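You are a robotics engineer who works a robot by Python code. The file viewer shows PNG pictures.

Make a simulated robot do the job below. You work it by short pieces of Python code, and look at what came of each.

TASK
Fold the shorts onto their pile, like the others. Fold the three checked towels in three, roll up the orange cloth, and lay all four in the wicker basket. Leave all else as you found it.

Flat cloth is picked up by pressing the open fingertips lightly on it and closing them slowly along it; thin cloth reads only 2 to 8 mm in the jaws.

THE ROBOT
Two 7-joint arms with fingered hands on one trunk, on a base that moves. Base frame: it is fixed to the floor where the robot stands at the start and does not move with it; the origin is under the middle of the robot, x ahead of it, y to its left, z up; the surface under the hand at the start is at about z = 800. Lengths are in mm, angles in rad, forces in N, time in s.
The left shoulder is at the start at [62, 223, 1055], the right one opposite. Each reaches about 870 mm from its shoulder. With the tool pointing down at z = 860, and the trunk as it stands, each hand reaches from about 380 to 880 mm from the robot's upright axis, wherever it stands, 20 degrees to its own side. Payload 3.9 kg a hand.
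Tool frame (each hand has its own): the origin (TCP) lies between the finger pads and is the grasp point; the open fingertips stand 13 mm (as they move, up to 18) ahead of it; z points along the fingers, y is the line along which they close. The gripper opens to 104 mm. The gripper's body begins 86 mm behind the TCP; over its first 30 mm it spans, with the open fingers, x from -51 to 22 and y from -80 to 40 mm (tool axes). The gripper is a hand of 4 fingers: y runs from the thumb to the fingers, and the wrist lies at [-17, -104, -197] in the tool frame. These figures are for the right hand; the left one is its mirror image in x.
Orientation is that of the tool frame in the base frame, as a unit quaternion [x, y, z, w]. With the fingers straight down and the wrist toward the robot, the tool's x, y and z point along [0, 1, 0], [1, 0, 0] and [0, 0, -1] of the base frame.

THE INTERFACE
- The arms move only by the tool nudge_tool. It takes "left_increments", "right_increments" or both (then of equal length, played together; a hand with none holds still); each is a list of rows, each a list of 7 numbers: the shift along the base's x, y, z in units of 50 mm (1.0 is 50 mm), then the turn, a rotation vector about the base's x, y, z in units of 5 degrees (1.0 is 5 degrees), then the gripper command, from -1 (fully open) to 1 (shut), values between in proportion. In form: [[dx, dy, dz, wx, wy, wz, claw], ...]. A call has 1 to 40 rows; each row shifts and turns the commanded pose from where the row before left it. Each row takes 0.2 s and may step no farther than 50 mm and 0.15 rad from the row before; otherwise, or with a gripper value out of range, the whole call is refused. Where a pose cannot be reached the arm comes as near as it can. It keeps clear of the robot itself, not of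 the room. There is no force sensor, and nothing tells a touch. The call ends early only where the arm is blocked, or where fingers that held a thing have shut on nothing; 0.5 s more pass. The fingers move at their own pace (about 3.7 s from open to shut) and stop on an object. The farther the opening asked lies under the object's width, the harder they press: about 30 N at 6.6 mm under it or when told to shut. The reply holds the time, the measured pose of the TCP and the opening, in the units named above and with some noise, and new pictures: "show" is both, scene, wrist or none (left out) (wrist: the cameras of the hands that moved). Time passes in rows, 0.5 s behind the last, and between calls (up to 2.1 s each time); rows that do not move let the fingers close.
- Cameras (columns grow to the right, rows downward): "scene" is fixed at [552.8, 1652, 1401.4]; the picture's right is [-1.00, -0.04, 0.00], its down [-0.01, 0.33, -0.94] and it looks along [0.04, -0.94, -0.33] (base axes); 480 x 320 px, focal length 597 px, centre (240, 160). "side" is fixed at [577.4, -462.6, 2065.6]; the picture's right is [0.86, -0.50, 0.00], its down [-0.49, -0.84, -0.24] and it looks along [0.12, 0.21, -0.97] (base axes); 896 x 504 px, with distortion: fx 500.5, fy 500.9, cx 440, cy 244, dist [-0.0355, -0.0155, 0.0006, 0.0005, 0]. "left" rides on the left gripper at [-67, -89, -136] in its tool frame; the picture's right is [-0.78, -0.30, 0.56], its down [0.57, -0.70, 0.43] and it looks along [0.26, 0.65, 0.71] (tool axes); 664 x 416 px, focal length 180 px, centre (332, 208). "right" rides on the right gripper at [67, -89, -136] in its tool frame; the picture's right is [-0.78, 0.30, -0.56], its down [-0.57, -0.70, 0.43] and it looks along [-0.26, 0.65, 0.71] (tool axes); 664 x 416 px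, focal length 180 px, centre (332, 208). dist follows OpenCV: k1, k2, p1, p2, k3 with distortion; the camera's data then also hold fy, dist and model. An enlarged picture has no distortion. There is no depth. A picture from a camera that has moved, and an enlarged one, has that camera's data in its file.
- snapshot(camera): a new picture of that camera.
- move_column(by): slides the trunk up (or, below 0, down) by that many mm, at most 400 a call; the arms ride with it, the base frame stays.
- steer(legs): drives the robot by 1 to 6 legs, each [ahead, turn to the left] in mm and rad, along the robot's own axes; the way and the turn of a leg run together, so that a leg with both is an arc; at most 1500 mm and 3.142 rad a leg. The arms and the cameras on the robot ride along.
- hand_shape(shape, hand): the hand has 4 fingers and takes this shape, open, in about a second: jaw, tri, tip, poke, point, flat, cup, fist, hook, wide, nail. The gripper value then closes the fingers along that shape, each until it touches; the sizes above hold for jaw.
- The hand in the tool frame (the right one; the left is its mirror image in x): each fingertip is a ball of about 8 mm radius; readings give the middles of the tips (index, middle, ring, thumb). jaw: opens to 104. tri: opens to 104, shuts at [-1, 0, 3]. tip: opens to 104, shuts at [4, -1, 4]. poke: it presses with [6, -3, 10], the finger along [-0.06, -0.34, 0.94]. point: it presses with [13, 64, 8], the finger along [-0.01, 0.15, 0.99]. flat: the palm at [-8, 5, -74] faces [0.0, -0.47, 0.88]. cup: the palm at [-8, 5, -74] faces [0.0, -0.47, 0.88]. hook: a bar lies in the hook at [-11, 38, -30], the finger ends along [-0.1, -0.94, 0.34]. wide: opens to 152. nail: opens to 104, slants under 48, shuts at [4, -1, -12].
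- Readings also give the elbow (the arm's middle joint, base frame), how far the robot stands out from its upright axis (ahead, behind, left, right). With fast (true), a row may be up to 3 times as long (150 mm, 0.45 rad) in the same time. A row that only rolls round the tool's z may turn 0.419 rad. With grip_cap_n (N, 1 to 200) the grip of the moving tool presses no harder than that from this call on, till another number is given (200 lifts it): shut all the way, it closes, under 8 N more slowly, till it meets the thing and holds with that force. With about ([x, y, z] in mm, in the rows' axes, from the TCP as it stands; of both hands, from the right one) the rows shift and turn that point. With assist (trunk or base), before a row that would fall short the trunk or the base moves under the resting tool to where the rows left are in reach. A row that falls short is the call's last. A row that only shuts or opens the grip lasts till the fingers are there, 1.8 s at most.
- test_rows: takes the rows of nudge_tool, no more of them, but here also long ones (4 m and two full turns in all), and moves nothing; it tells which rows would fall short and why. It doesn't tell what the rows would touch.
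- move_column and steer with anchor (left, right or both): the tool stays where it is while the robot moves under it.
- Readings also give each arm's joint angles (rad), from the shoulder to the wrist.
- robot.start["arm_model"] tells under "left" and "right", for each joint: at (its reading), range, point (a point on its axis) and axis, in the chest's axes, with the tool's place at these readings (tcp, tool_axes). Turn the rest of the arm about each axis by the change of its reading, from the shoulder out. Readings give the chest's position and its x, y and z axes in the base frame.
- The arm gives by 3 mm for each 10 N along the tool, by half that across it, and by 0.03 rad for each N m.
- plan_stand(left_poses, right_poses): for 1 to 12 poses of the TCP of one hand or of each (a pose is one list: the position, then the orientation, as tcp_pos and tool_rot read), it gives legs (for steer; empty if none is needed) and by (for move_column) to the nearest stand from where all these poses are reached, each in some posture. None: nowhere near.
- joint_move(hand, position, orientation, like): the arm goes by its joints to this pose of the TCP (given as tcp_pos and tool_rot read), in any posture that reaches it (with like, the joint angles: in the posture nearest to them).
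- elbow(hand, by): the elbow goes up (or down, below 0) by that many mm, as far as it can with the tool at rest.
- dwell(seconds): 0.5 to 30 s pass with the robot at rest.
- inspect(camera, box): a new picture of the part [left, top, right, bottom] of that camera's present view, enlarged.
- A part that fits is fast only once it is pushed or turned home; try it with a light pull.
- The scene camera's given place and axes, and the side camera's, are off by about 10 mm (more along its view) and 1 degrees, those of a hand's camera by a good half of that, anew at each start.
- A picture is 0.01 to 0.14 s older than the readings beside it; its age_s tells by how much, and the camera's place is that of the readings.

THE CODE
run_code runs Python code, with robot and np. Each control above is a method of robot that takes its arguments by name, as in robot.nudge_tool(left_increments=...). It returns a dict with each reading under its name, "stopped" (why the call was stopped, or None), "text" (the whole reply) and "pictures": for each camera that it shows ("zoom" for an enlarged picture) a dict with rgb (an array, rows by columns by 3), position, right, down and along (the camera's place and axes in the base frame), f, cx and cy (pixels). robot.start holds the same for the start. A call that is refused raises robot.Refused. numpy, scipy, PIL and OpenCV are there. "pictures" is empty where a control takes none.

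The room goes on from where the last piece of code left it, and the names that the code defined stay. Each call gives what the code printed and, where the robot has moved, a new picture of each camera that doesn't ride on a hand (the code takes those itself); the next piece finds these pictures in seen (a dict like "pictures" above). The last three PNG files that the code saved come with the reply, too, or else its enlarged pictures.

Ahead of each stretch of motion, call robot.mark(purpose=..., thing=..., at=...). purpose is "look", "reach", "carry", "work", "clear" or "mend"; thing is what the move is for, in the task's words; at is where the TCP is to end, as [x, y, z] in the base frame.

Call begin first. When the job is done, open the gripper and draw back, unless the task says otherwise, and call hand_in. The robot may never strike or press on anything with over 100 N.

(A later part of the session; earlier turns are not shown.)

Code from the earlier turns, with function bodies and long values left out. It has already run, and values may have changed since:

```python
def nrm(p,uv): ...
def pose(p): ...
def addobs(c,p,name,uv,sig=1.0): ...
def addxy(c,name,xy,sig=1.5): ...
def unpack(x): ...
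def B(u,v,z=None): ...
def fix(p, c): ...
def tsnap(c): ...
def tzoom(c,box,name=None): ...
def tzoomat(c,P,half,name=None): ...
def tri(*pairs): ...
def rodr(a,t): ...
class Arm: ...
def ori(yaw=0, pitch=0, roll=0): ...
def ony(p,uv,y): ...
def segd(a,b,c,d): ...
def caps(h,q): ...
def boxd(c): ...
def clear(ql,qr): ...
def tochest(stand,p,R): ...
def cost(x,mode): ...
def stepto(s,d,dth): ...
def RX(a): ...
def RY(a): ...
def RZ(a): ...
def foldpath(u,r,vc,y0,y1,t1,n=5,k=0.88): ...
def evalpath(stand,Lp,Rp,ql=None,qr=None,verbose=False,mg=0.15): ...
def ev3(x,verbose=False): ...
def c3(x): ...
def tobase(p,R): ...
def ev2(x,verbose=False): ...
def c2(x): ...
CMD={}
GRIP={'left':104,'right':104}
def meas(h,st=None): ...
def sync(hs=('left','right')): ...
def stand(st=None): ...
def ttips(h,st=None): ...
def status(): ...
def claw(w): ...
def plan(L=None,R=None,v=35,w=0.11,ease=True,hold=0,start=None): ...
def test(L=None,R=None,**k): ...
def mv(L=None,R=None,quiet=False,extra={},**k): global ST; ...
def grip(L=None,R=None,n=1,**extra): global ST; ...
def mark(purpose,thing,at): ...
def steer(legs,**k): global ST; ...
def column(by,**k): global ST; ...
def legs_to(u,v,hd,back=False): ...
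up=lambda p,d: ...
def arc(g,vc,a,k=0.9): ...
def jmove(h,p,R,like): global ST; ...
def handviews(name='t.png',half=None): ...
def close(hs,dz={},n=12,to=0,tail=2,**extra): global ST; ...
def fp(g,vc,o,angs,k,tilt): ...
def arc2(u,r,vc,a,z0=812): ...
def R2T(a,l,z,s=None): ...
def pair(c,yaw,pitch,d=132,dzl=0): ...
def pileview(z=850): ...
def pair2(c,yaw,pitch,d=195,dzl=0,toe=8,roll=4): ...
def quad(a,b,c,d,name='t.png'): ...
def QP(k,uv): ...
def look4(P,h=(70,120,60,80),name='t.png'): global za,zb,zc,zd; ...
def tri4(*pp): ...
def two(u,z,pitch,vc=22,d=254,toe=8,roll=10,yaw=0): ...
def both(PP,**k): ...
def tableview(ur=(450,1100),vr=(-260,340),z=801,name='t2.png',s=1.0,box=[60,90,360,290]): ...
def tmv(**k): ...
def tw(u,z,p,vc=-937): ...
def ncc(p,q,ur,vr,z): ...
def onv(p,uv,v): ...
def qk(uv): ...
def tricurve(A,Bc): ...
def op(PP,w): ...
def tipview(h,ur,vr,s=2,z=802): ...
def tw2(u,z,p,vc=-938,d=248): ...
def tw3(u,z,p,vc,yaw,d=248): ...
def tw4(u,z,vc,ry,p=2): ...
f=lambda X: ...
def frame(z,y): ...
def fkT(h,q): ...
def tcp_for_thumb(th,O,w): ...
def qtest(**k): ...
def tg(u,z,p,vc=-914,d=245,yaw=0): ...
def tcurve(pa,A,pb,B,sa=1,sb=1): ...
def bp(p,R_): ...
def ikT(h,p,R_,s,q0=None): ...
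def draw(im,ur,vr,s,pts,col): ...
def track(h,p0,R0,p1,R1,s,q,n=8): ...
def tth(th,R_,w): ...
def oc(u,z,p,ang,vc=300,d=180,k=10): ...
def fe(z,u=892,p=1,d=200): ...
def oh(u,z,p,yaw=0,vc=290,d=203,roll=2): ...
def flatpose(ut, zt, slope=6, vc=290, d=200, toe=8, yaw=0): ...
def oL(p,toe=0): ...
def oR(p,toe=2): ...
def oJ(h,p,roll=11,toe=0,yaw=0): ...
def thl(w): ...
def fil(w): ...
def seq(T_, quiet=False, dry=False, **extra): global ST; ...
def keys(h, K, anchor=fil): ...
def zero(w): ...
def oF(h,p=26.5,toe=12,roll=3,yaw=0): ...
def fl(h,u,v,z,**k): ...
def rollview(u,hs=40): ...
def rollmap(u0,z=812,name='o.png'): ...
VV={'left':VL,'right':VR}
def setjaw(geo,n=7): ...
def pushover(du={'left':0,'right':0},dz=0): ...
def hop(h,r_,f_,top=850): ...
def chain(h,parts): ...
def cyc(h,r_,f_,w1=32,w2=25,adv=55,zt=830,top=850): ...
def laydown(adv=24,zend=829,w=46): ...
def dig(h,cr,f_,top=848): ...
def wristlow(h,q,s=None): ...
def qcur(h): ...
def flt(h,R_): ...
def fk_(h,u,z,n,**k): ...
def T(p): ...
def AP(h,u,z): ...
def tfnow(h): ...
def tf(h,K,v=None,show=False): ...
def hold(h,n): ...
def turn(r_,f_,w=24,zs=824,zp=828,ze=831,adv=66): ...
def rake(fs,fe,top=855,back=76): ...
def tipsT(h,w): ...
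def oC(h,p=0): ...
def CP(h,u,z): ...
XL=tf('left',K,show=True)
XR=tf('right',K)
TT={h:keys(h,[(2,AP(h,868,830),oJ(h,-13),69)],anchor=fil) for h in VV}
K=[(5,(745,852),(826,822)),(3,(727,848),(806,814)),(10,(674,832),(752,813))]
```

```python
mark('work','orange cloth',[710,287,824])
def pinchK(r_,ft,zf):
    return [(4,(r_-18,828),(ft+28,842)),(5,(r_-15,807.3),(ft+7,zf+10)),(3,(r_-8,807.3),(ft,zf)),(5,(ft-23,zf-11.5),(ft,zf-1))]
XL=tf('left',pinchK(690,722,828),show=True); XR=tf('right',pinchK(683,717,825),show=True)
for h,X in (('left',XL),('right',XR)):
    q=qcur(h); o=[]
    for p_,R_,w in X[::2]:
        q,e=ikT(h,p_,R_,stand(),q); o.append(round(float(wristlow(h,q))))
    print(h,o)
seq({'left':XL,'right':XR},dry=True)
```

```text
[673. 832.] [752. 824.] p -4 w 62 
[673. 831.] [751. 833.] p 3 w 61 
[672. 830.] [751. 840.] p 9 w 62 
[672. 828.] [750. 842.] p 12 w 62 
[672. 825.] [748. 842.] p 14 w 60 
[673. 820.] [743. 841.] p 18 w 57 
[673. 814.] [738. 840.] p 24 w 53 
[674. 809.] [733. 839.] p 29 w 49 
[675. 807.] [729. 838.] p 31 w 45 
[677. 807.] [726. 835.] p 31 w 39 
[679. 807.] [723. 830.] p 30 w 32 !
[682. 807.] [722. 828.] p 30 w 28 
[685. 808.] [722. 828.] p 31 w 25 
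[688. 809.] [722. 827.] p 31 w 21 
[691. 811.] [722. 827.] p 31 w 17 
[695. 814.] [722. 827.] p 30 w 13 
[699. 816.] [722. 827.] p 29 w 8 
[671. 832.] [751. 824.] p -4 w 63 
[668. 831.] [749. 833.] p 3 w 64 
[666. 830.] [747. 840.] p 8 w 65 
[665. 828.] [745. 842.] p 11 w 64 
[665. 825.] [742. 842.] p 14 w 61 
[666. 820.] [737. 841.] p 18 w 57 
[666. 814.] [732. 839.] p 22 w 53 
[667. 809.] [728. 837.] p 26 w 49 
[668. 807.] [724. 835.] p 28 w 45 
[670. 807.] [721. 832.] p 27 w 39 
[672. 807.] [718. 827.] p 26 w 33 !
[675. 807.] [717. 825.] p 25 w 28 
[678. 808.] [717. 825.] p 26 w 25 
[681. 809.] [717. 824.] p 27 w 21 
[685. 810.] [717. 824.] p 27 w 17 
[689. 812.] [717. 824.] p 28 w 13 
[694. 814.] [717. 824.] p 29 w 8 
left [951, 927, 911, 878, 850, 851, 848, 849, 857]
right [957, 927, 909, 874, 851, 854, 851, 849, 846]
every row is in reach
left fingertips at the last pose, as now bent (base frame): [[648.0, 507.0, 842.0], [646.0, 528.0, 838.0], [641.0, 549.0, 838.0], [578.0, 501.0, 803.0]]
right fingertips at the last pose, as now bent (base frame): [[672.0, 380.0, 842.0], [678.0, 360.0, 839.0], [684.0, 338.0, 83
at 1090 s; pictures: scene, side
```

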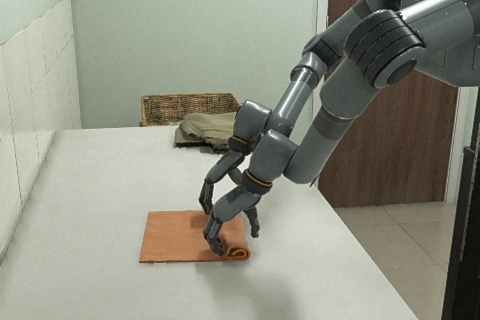

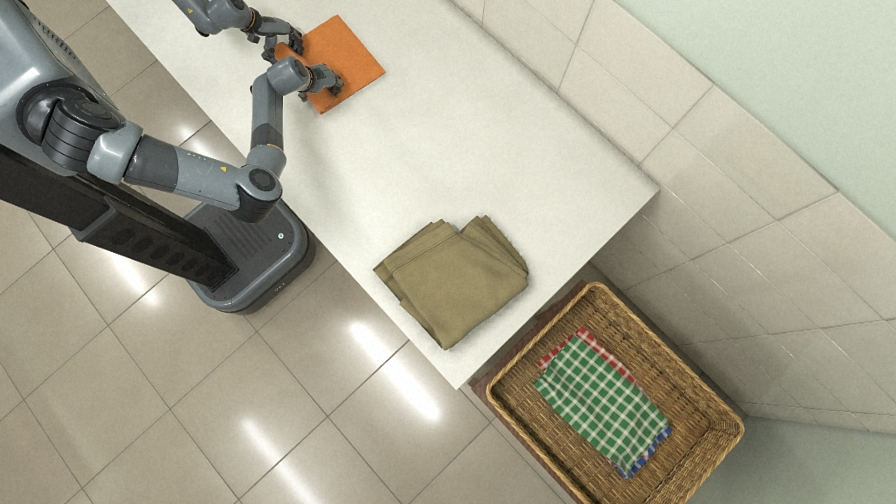

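```python
def pinchK(r_,ft,zf,f0):
    return [(3,(r_-17,831),(f0+4,828)),(2,(r_-18,829),(ft+26,843)),(5,(r_-15,808),(ft+7,zf+10)),(3,(r_-8,807.7),(ft,zf)),(5,(ft-23,zf-11),(ft,zf-1))]
XL=tf('left',pinchK(690,722,828,752)); XR=tf('right',pinchK(683,717,825,752))
seq({'left':XL,'right':XR},grip_cap_n=10)
print(ttips('left').round(1),ttips('right').round(1))
rollview(715,42)
```

```text
t 1094.0 stand [ 200.1  326.2   -0.3 1327.4] stopped None
left [709.  361.4 825. ] err [-0.5 -1.   0.4] rot err 0.3 w 16.5 q [ 0.91  0.63 -2.03  1.54 -0.56 -1.17  2.57] tipz [829.4 827.6 826.4 819.8]
right [703.5 212.2 825.6] err [-0.9  0.5  0.5] rot err 0.2 w 16.2 q [ 0.02  0.65 -0.91  1.54 -1.14 -0.55  2.06] tipz [830.3 827.9 825.1 820.2]
[[720.3 353.  829.4]
 [725.  370.7 827.6]
 [722.5 389.6 826.4]
 [700.6 360.4 819.8]] [[715.7 219.9 830.3]
 [718.7 201.3 827.9]
 [716.  182.5 825.1]
 [695.9 213.3 820.2]]
at 1094 s; pictures: scene, side, t.png
```

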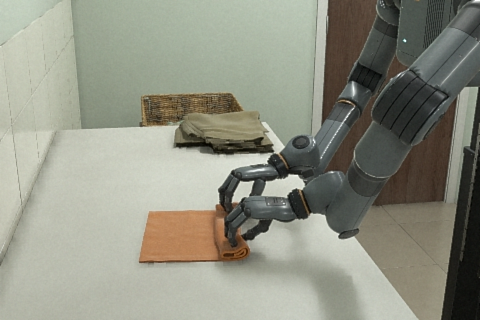

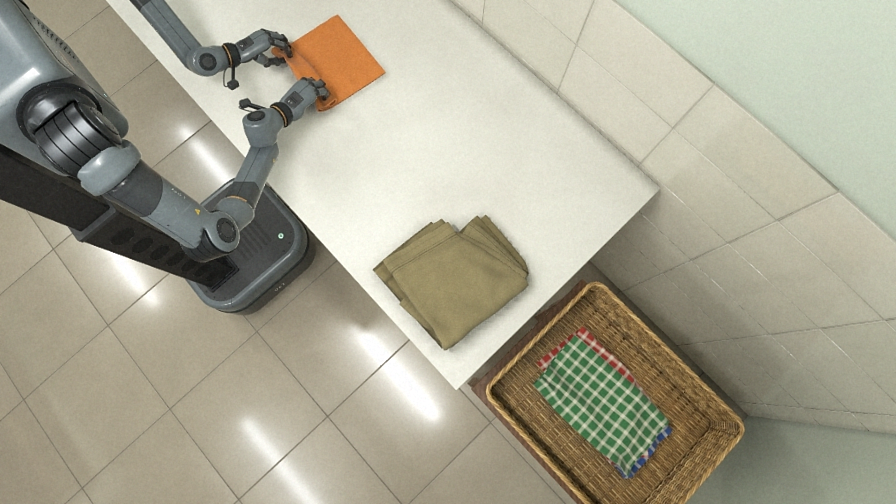

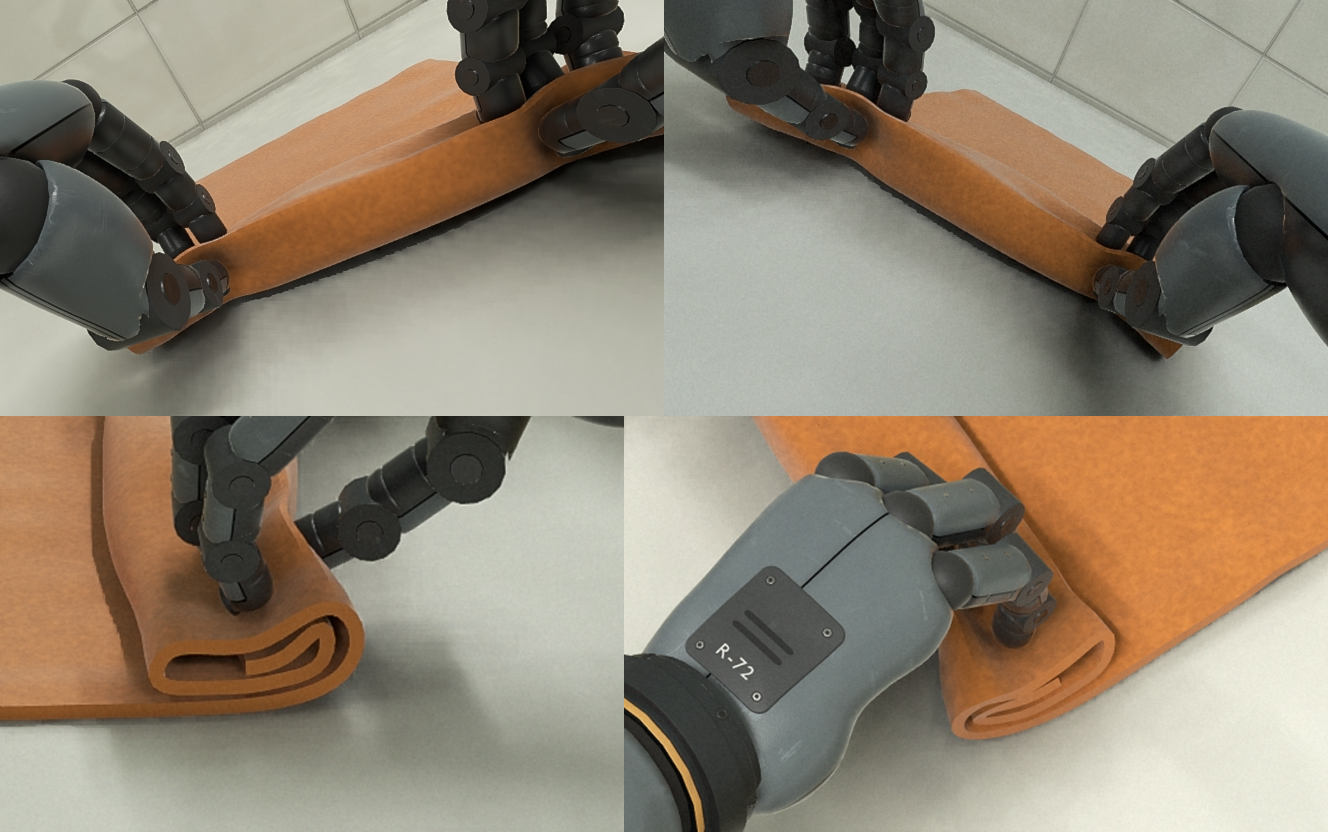

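```python
w=8.
TT={}
for h in VV:
    d=0 if h=='left' else -4
    TT[h]=keys(h,[(4,AP(h,722+d,844),oJ(h,6),w),(4,AP(h,749+d/2,851),oJ(h,-18),w),(5,AP(h,784,831),oJ(h,-38),w)],anchor=zero)
seq(TT)
print(ttips('left').round(1),ttips('right').round(1))
rollmap(780);rollview(775,42)
```

```text
t 1097.3 stand [ 199.4  326.    -0.3 1327.8] stopped None
left [782.9 361.3 831.7] err [-1.1 -0.7  0.7] rot err 0.1 w 7.6 q [ 1.28  0.34 -1.84  0.92  1.87 -0.84  0.85] tipz [825.5 821.6 822.5 836.4]
right [782.9 212.3 835.1] err [-1.1  0.3  0.6] rot err 0.3 w 5.0 q [ 0.88  0.48 -1.11  1.03  1.2  -1.17  0.75] tipz [827.6 824.7 828.9 840. ]
[[789.  353.2 825.5]
 [787.1 371.5 821.6]
 [783.6 389.7 822.5]
 [774.3 360.9 836.4]] [[788.3 220.7 827.6]
 [786.8 201.7 824.7]
 [782.1 182.7 828.9]
 [771.5 213.3 840. ]]
at 1097 s; pictures: scene, side, o.png, t.png
```

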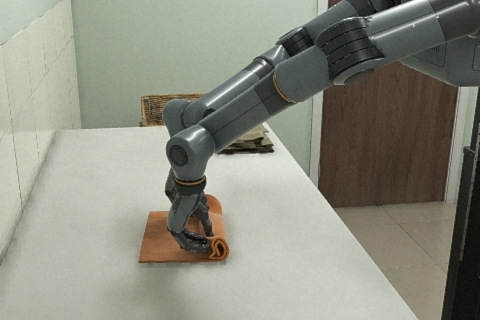

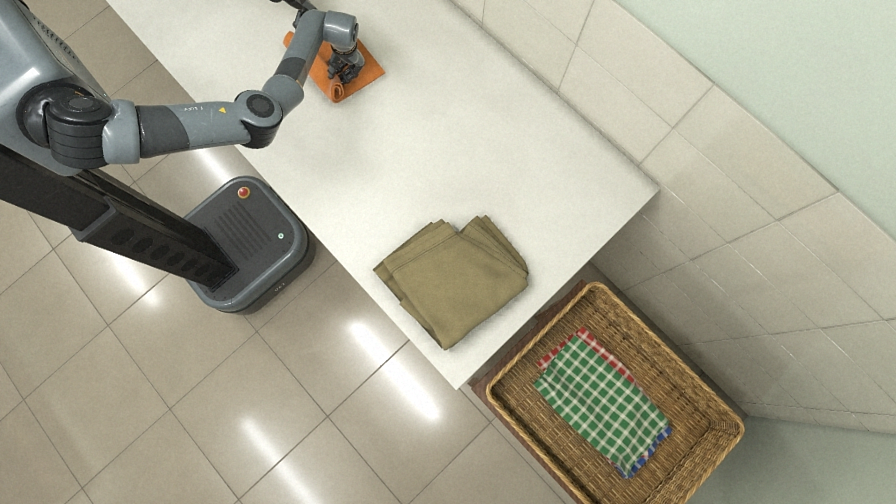

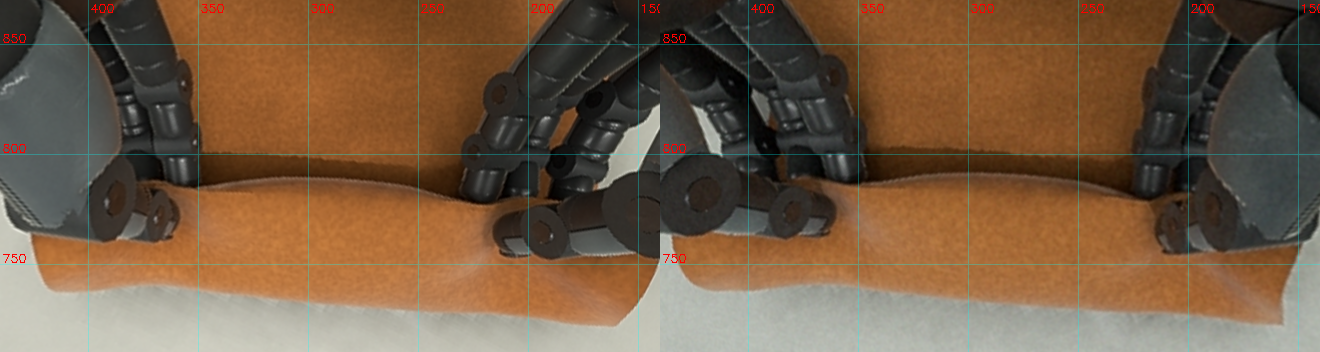

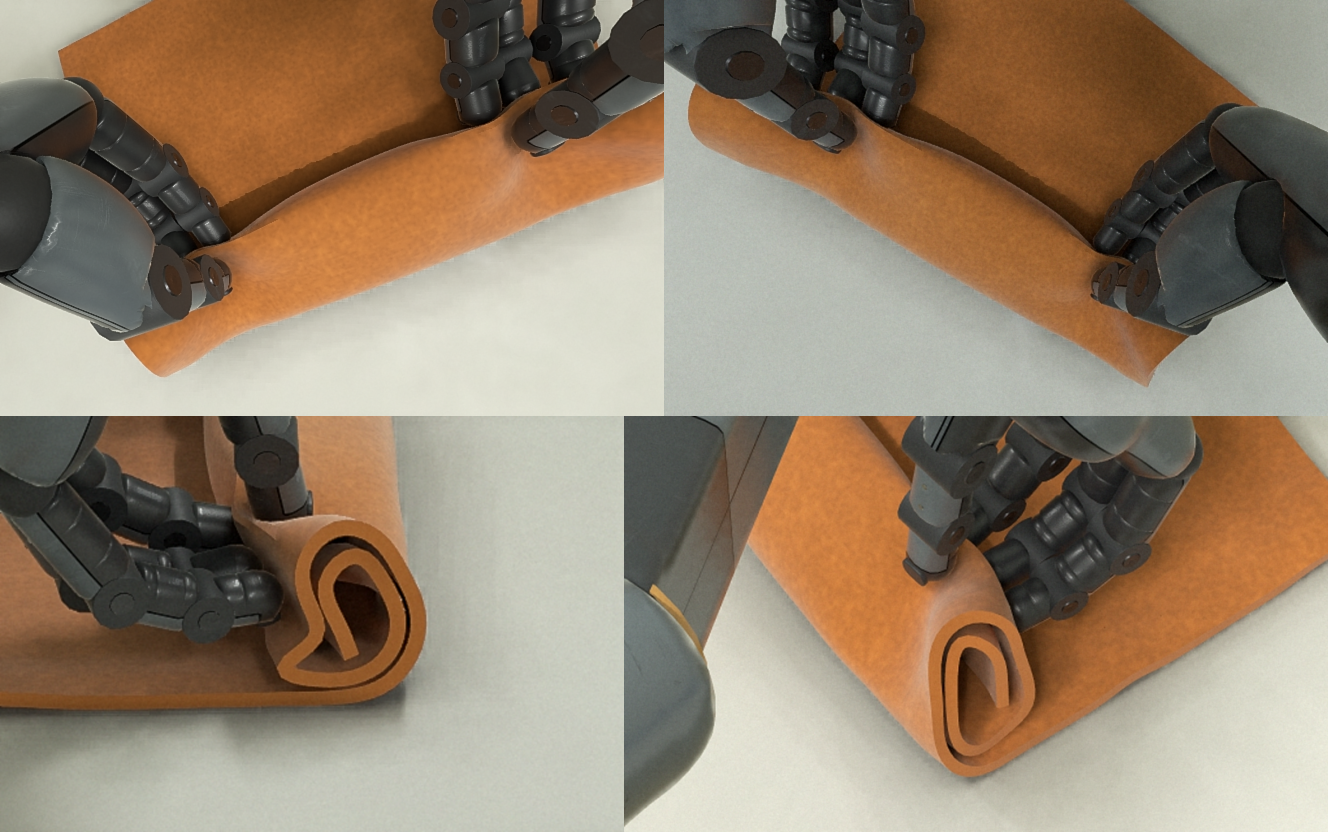

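```python
TT={h:keys(h,[(6,AP(h,820,826),oJ(h,-35),8.)],anchor=zero) for h in VV}
seq(TT)
print(ttips('left').round(1),ttips('right').round(1))
rollmap(800);rollview(795,42)
```

```text
t 1099.1 stand [ 200.1  326.4   -0.3 1327.9] stopped None
left [819.7 361.6 826.4] err [-0.3 -0.4  0.4] rot err 0.1 w 3.9 q [ 1.21  0.14 -1.73  0.51  1.87 -0.91  0.64] tipz [818.7 814.3 819.1 830.7]
right [819.4 212.1 830.2] err [-0.6  0.1  0.7] rot err 0.2 w 3.4 q [ 0.96  0.34 -1.1   0.74  1.23 -1.1   0.61] tipz [823.  820.  824.  834.5]
[[826.2 352.8 818.7]
 [825.3 371.4 814.3]
 [818.9 390.8 819.1]
 [808.8 361.1 830.7]] [[825.1 220.5 823. ]
 [823.8 201.4 820. ]
 [819.  182.4 824. ]
 [807.7 213.  834.5]]
at 1099 s; pictures: scene, side, o.png, t.png
```

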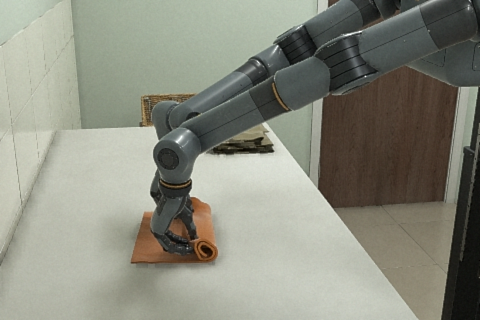

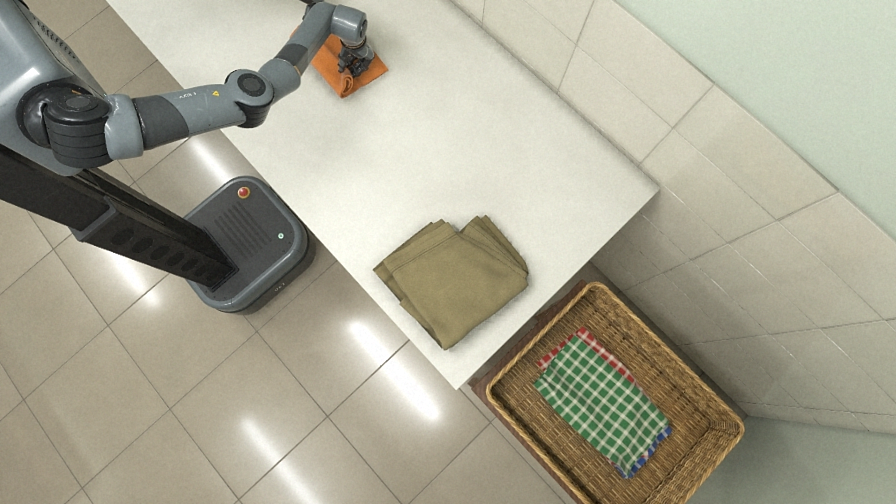

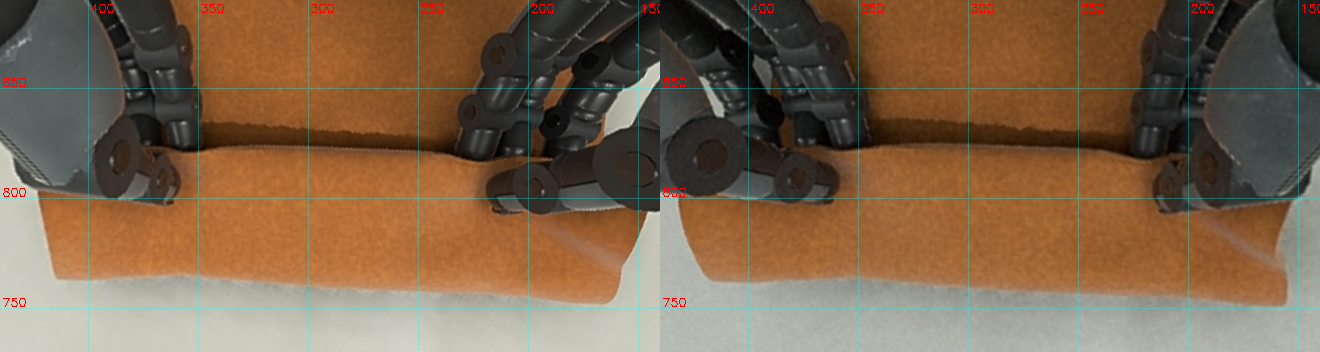

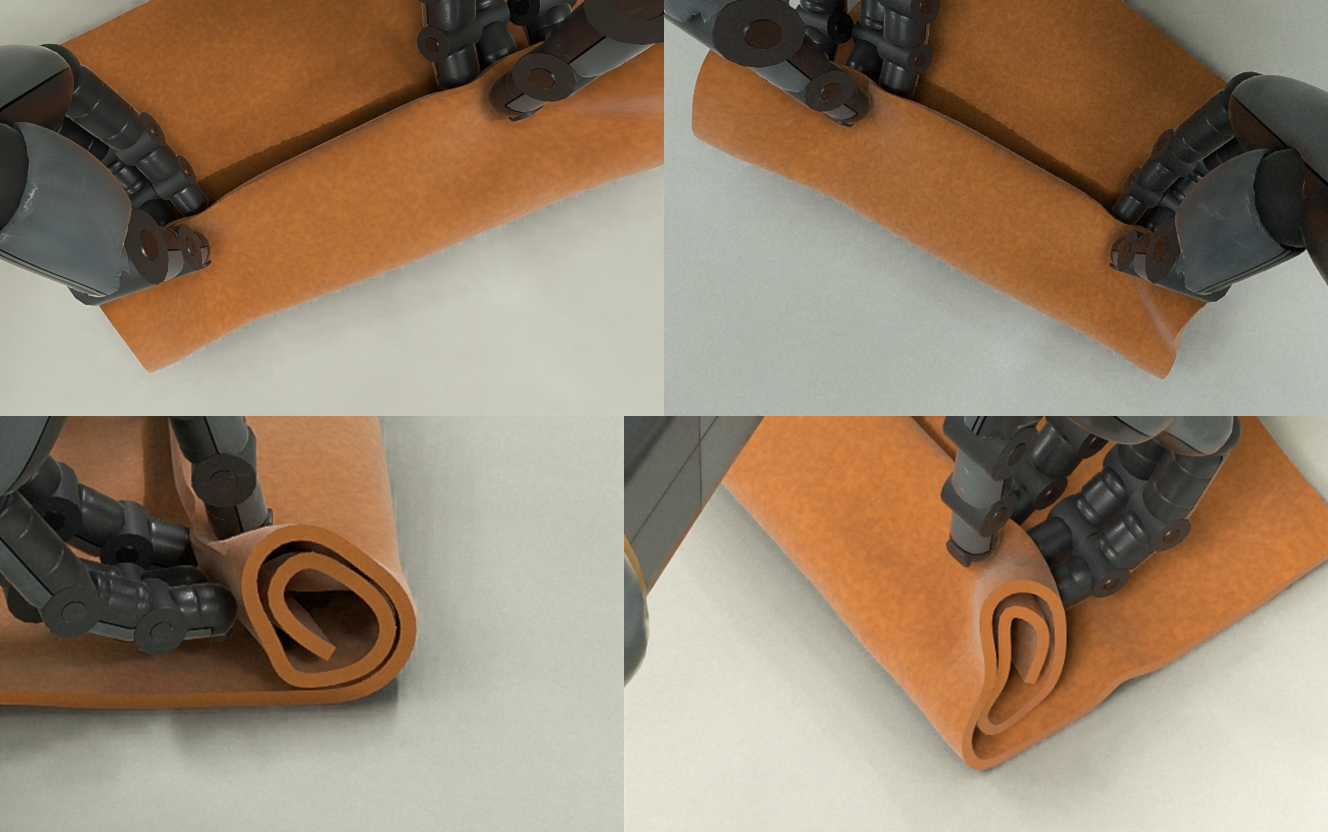

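```python
for h in VV: GRIP[h]=4.
K=[(7,(813,831),(866,817))]
XL=tf('left',K,show=True); XR=tf('right',K)
seq({'left':XL,'right':XR})
print(ttips('left').round(1),ttips('right').round(1))
rollmap(800);rollview(795,42)
```

```text
[810. 831.] [832. 817.] p -28 w 8 
[811. 831.] [838. 817.] p -24 w 13 
[811. 831.] [843. 817.] p -20 w 18 
[812. 831.] [849. 817.] p -18 w 22 
[812. 831.] [855. 817.] p -16 w 27 
[813. 831.] [860. 817.] p -14 w 32 
[813. 831.] [866. 817.] p -13 w 37 
t 1101.0 stand [ 200.1  326.1   -0.3 1327.2] stopped None
left [840.4 361.7 826.6] err [-0.  -0.7 -0.1] rot err 0.1 w 34.2 q [ 1.36  0.41 -2.17  1.15  1.11 -0.36  1.68] tipz [818.6 815.  813.9 829.3]
right [840.  211.8 830.2] err [-0.4  0.2  0. ] rot err 0.2 w 36.7 q [ 0.78  0.56 -1.16  1.2   0.78 -0.8   0.98] tipz [823.  818.1 818.4 832.8]
[[866.5 351.7 818.6]
 [865.5 371.1 815. ]
 [865.1 392.8 813.9]
 [813.4 361.7 829.3]] [[865.1 221.8 823. ]
 [865.3 201.9 818.1]
 [864.7 180.3 818.4]
 [811.8 211.9 832.8]]
at 1101 s; pictures: scene, side, o.png, t.png
```

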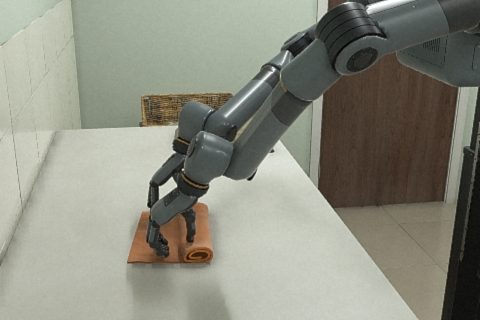

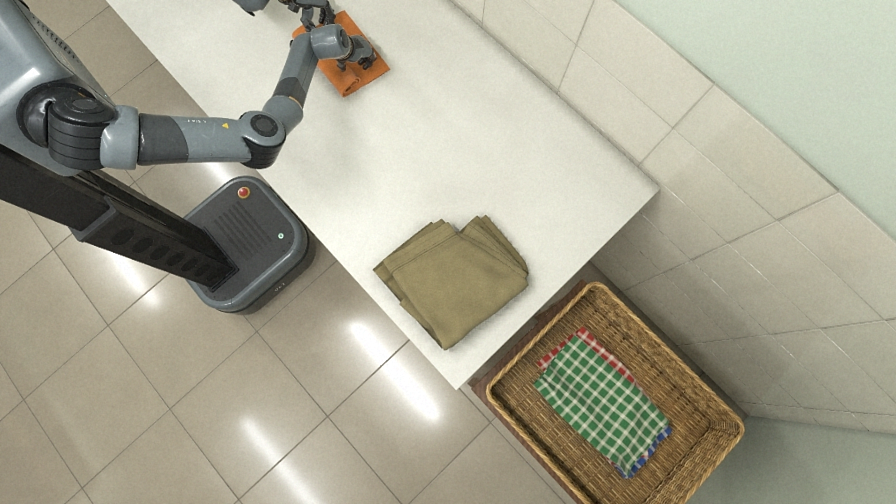

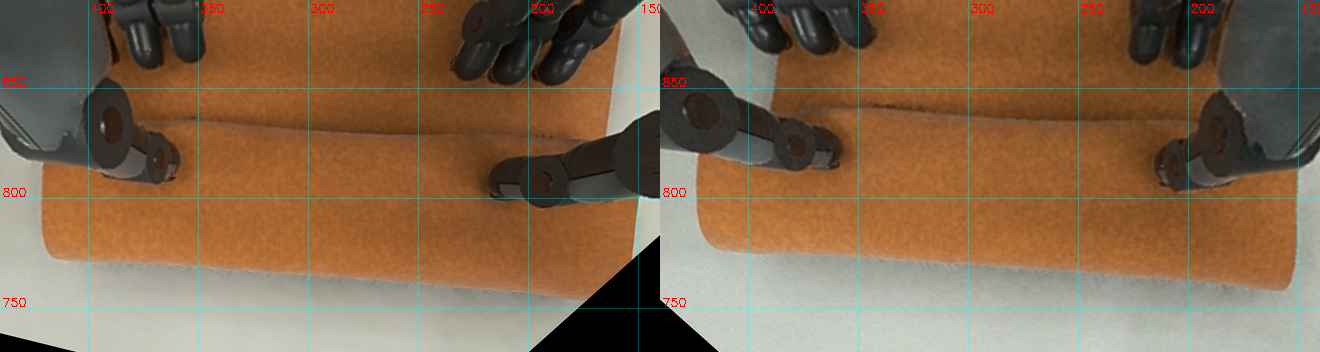

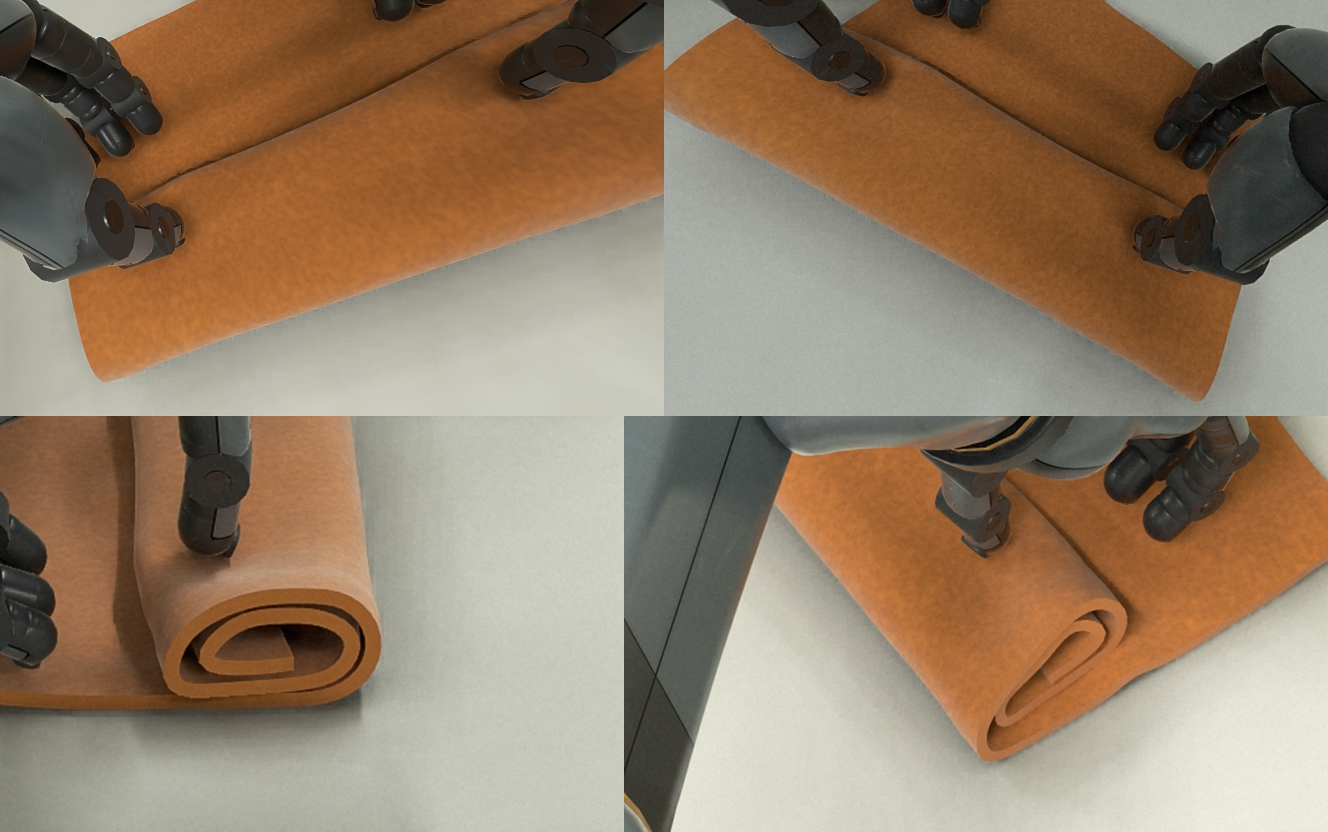

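```python
mark('work','orange cloth',[840,287,828])
r=steer([[90,0]],anchor='both')
print(status())
print(ttips('left').round(1),ttips('right').round(1))
print(CMD['left'][0],CMD['right'][0],GRIP)
rollmap(800);rollview(795,42)
```

```text
t 1103.3 stand [ 290.6  325.6   -0.3 1328.2] stopped None
left [840.9 362.7 826.7] err [0. 0. 0.] rot err 0.0 w 34.4 q [ 1.29  0.63 -2.08  1.54  0.6  -0.55  2.03] tipz [818.7 815.  814.  829.5]
right [840.3 212.  830.3] err [0. 0. 0.] rot err 0.0 w 37.0 q [ 0.59  0.75 -1.16  1.6   0.55 -0.88  1.21] tipz [823.1 818.2 818.5 832.9]
t 1103.3 stand [ 290.6  325.6   -0.3 1328.2] stopped None
left [840.9 362.7 826.7] err [0. 0. 0.] rot err 0.0 w 34.4 q [ 1.29  0.63 -2.08  1.54  0.6  -0.55  2.03] tipz [818.7 815.  814.  829.5]
right [840.3 212.  830.3] err [0. 0. 0.] rot err 0.0 w 37.0 q [ 0.59  0.75 -1.16  1.6   0.55 -0.88  1.21] tipz [823.1 818.2 818.5 832.9]
None
[[867.1 352.7 818.7]
 [866.  372.2 815. ]
 [865.6 393.9 814. ]
 [813.9 362.7 829.5]] [[865.4 222.  823.1]
 [865.5 202.  818.2]
 [864.9 180.5 818.5]
 [812.  212.1 832.9]]
[840.897 362.718 826.7  ] [840.259 211.953 830.3  ] {'left': np.float64(37.317880294662984), 'right': np.float64(37.317880294662984)}
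at 1103 s; pictures: scene, side, o.png, t.png
```

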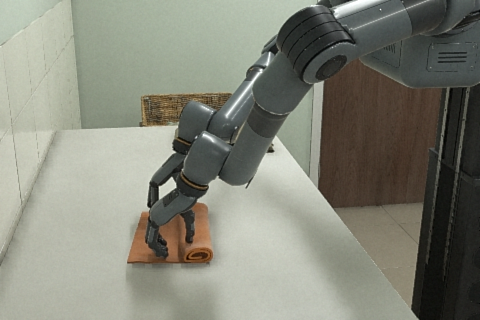

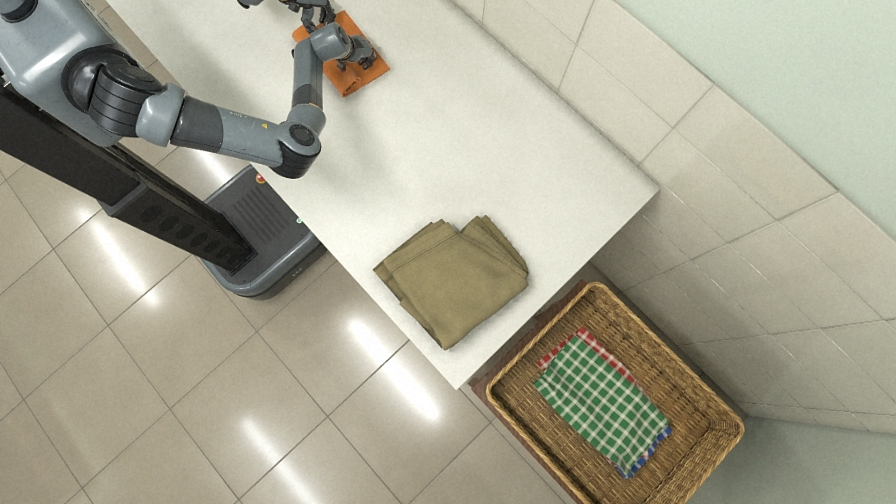

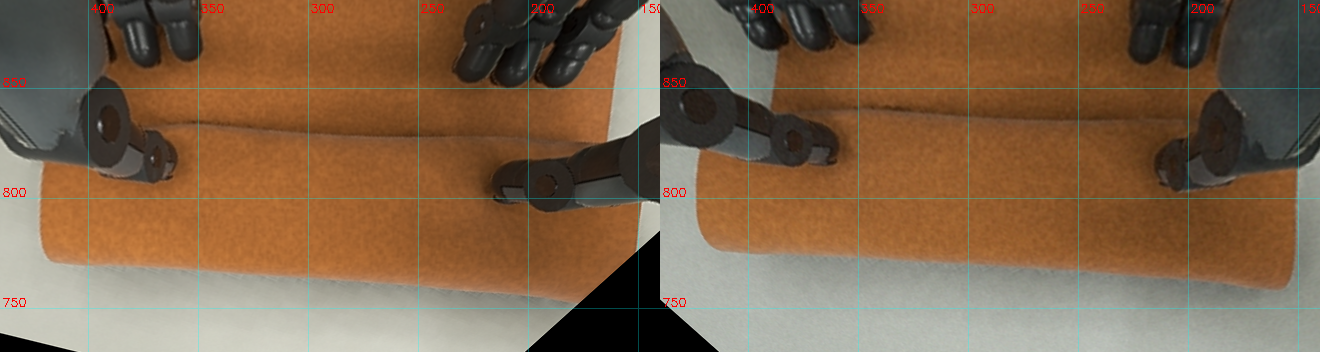

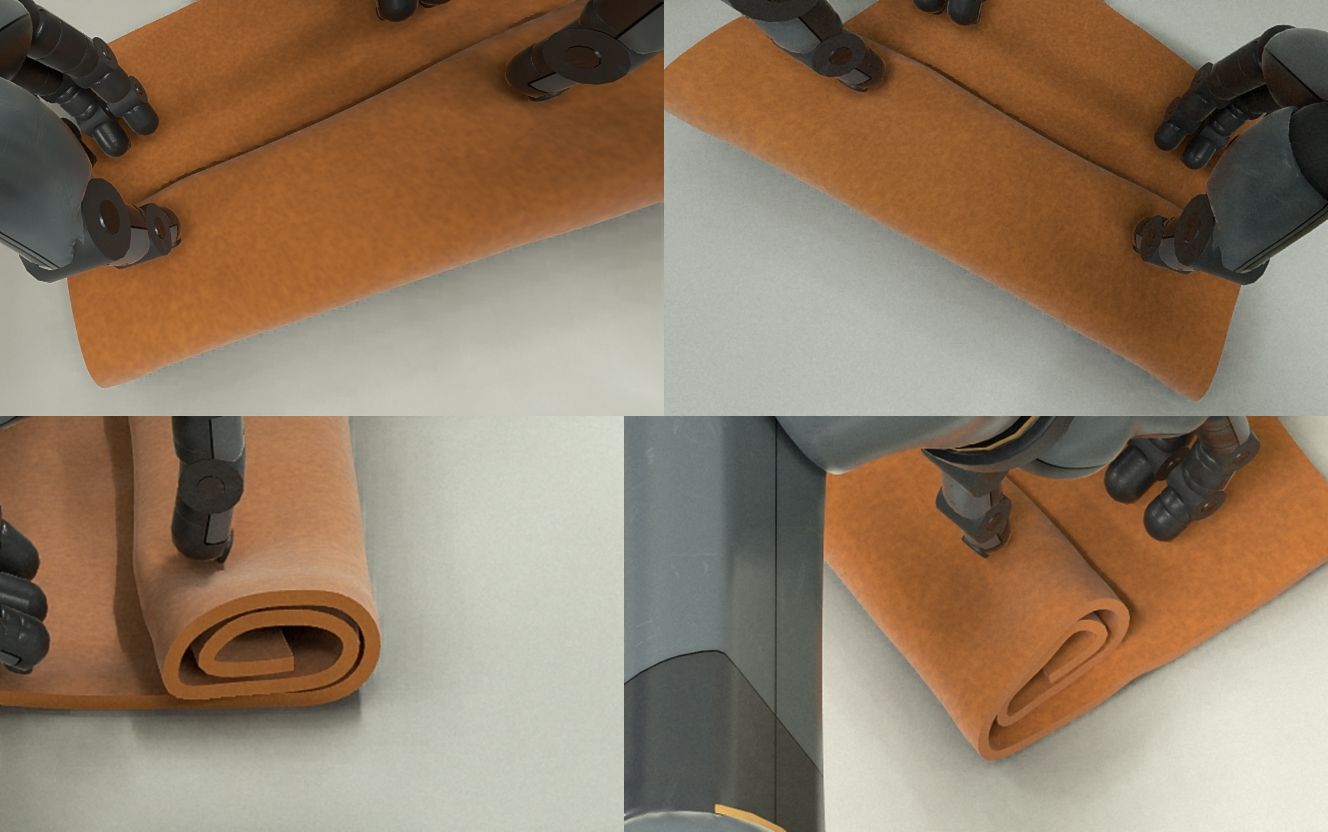

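```python
def flipK(r_,ft,zf):
    a,b=tfnow('left')
    return [(3,(a[0]-2,848),(b[0]-2,838)),(5,(r_-15,846),(ft+14,849)),(6,(r_-15,808),(ft+6,zf+9)),(2,(r_-9,807.7),(ft+2,zf)),(7,(ft-23,zf-13),(ft,zf-3))]
XL=tf('left',flipK(773,814,832),show=True); XR=tf('right',flipK(762,806,829))
seq({'left':XL,'right':XR})
print(ttips('left').round(1),ttips('right').round(1))
rollview(805,42)
```

```text
[813. 839.] [866. 826.] p -12 w 37 
[813. 845.] [866. 833.] p -11 w 37 
[812. 848.] [865. 838.] p -9 w 36 
[805. 848.] [860. 841.] p -5 w 38 
[792. 848.] [852. 844.] p -1 w 43 
[776. 847.] [842. 847.] p 1 w 48 
[763. 847.] [833. 848.] p 3 w 52 
[758. 846.] [828. 849.] p 4 w 53 
[758. 843.] [826. 849.] p 7 w 51 
[758. 836.] [825. 848.] p 12 w 50 
[758. 827.] [824. 847.] p 19 w 51 
[758. 818.] [823. 845.] p 25 w 53 
[758. 811.] [821. 843.] p 29 w 54 
[758. 808.] [820. 841.] p 30 w 53 
[760. 808.] [818. 836.] p 28 w 47 !
[764. 808.] [816. 832.] p 27 w 40 !
[767. 808.] [815. 831.] p 28 w 36 
[771. 809.] [815. 830.] p 28 w 32 
[775. 810.] [815. 830.] p 29 w 27 
[778. 812.] [814. 830.] p 29 w 23 
[782. 814.] [814. 829.] p 29 w 18 
[787. 816.] [814. 829.] p 29 w 13 
[791. 819.] [814. 829.] p 28 w 8 
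t 1108.4 stand [ 289.3  325.5   -0.3 1328.5] stopped None
left [800.2 362.  827.1] err [-1.2 -0.4  0.5] rot err 0.2 w 15.4 q [ 0.92  0.63 -2.03  1.54 -0.56 -1.16  2.57] tipz [832.6 830.8 826.6 822. ]
right [792.6 211.  827.7] err [-0.9 -0.6  0.6] rot err 0.3 w 19.6 q [ 0.02  0.66 -0.92  1.54 -1.12 -0.56  2.06] tipz [833.4 830.7 828.  823.5]
[[813.1 353.4 832.6]
 [815.8 371.7 830.8]
 [814.5 391.3 826.6]
 [792.4 360.7 822. ]] [[805.6 219.5 833.4]
 [809.3 201.2 830.7]
 [807.2 181.4 828. ]
 [784.  212.4 823.5]]
at 1108 s; pictures: scene, side, t.png
```

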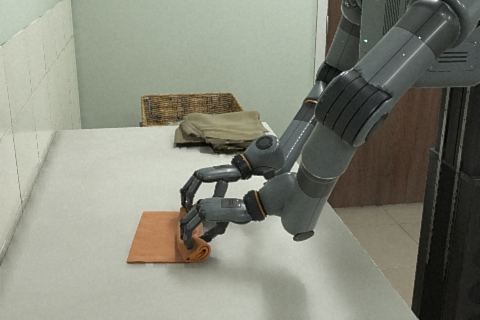

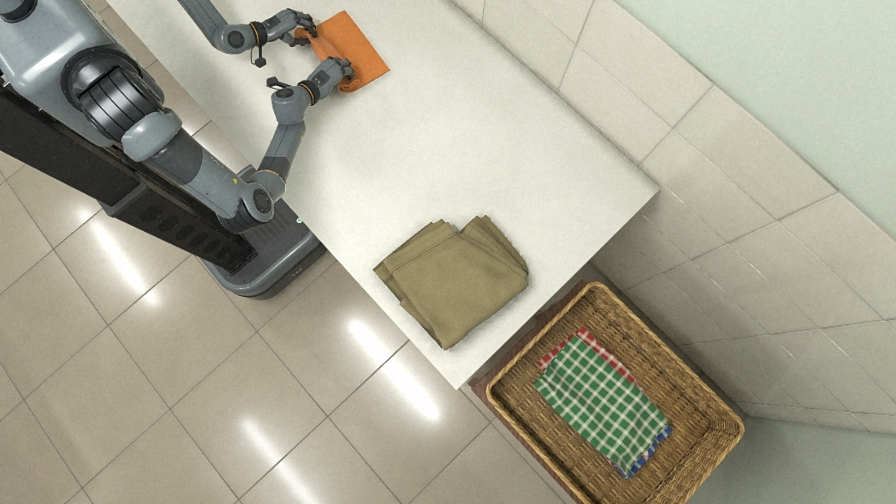

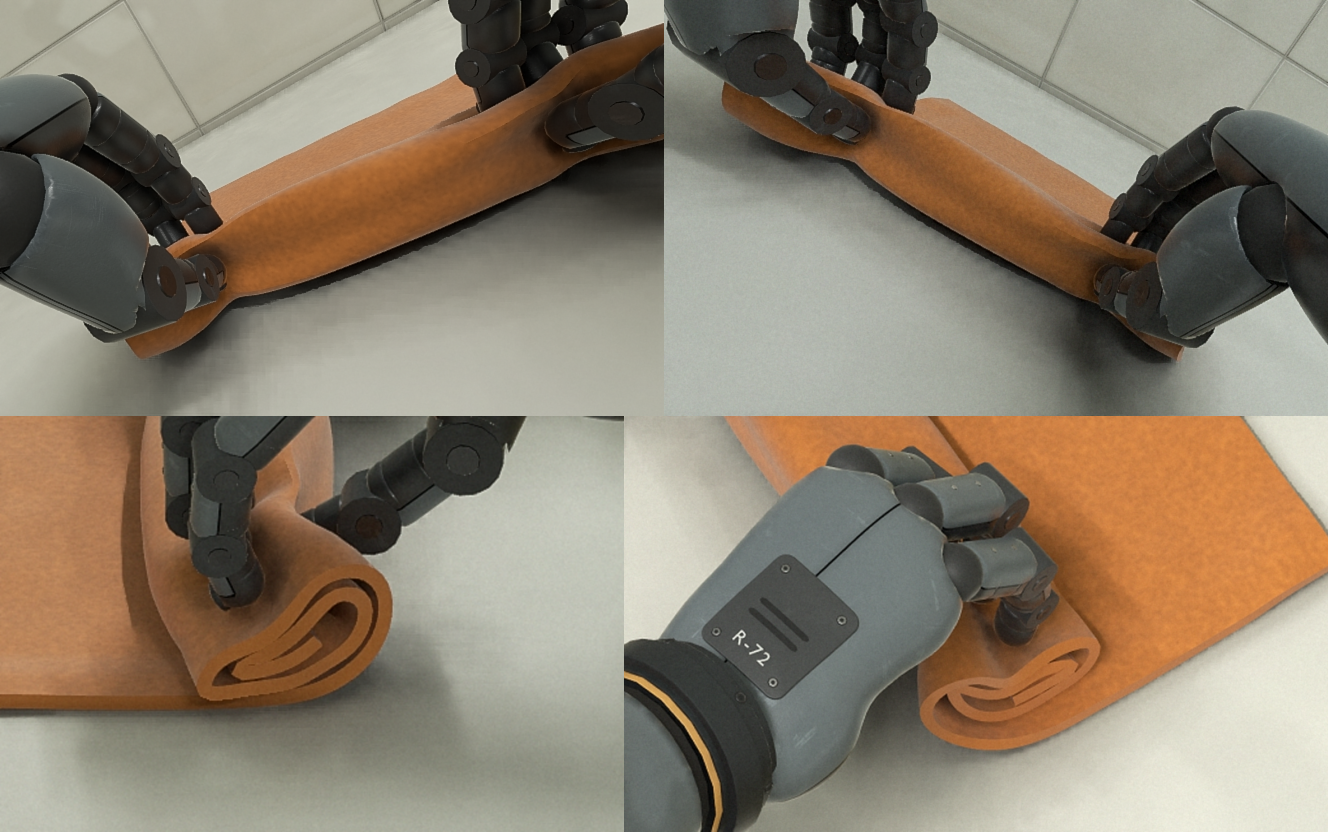

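```python
w=8.
TT={}
for h in VV:
    d=0 if h=='left' else -5
    TT[h]=keys(h,[(4,AP(h,810+d,847),oJ(h,4),w),(4,AP(h,834+d/2,851),oJ(h,-22),w),(6,AP(h,880,829),oJ(h,-40),w)],anchor=zero)
seq(TT)
print(ttips('left').round(1),ttips('right').round(1))
rollmap(880);rollview(870,42)
```

```text
t 1111.7 stand [ 289.8  325.7   -0.3 1327.8] stopped None
left [879.7 361.7 829.6] err [-0.3 -0.3  0.6] rot err 0.1 w 11.2 q [ 1.25  0.26 -1.81  0.73  1.94 -0.92  0.73] tipz [820.8 818.3 819.1 834.2]
right [879.2 211.3 833.6] err [-0.8 -0.7  1.1] rot err 0.3 w 12.3 q [ 0.91  0.42 -1.1   0.9   1.25 -1.19  0.67] tipz [824.8 821.8 824.3 840.4]
[[888.1 352.9 820.8]
 [885.2 371.5 818.3]
 [881.8 391.3 819.1]
 [869.9 360.9 834.2]] [[888.2 219.1 824.8]
 [885.9 201.  821.8]
 [881.  182.2 824.3]
 [870.  211.7 840.4]]
at 1112 s; pictures: scene, side, o.png, t.png
```

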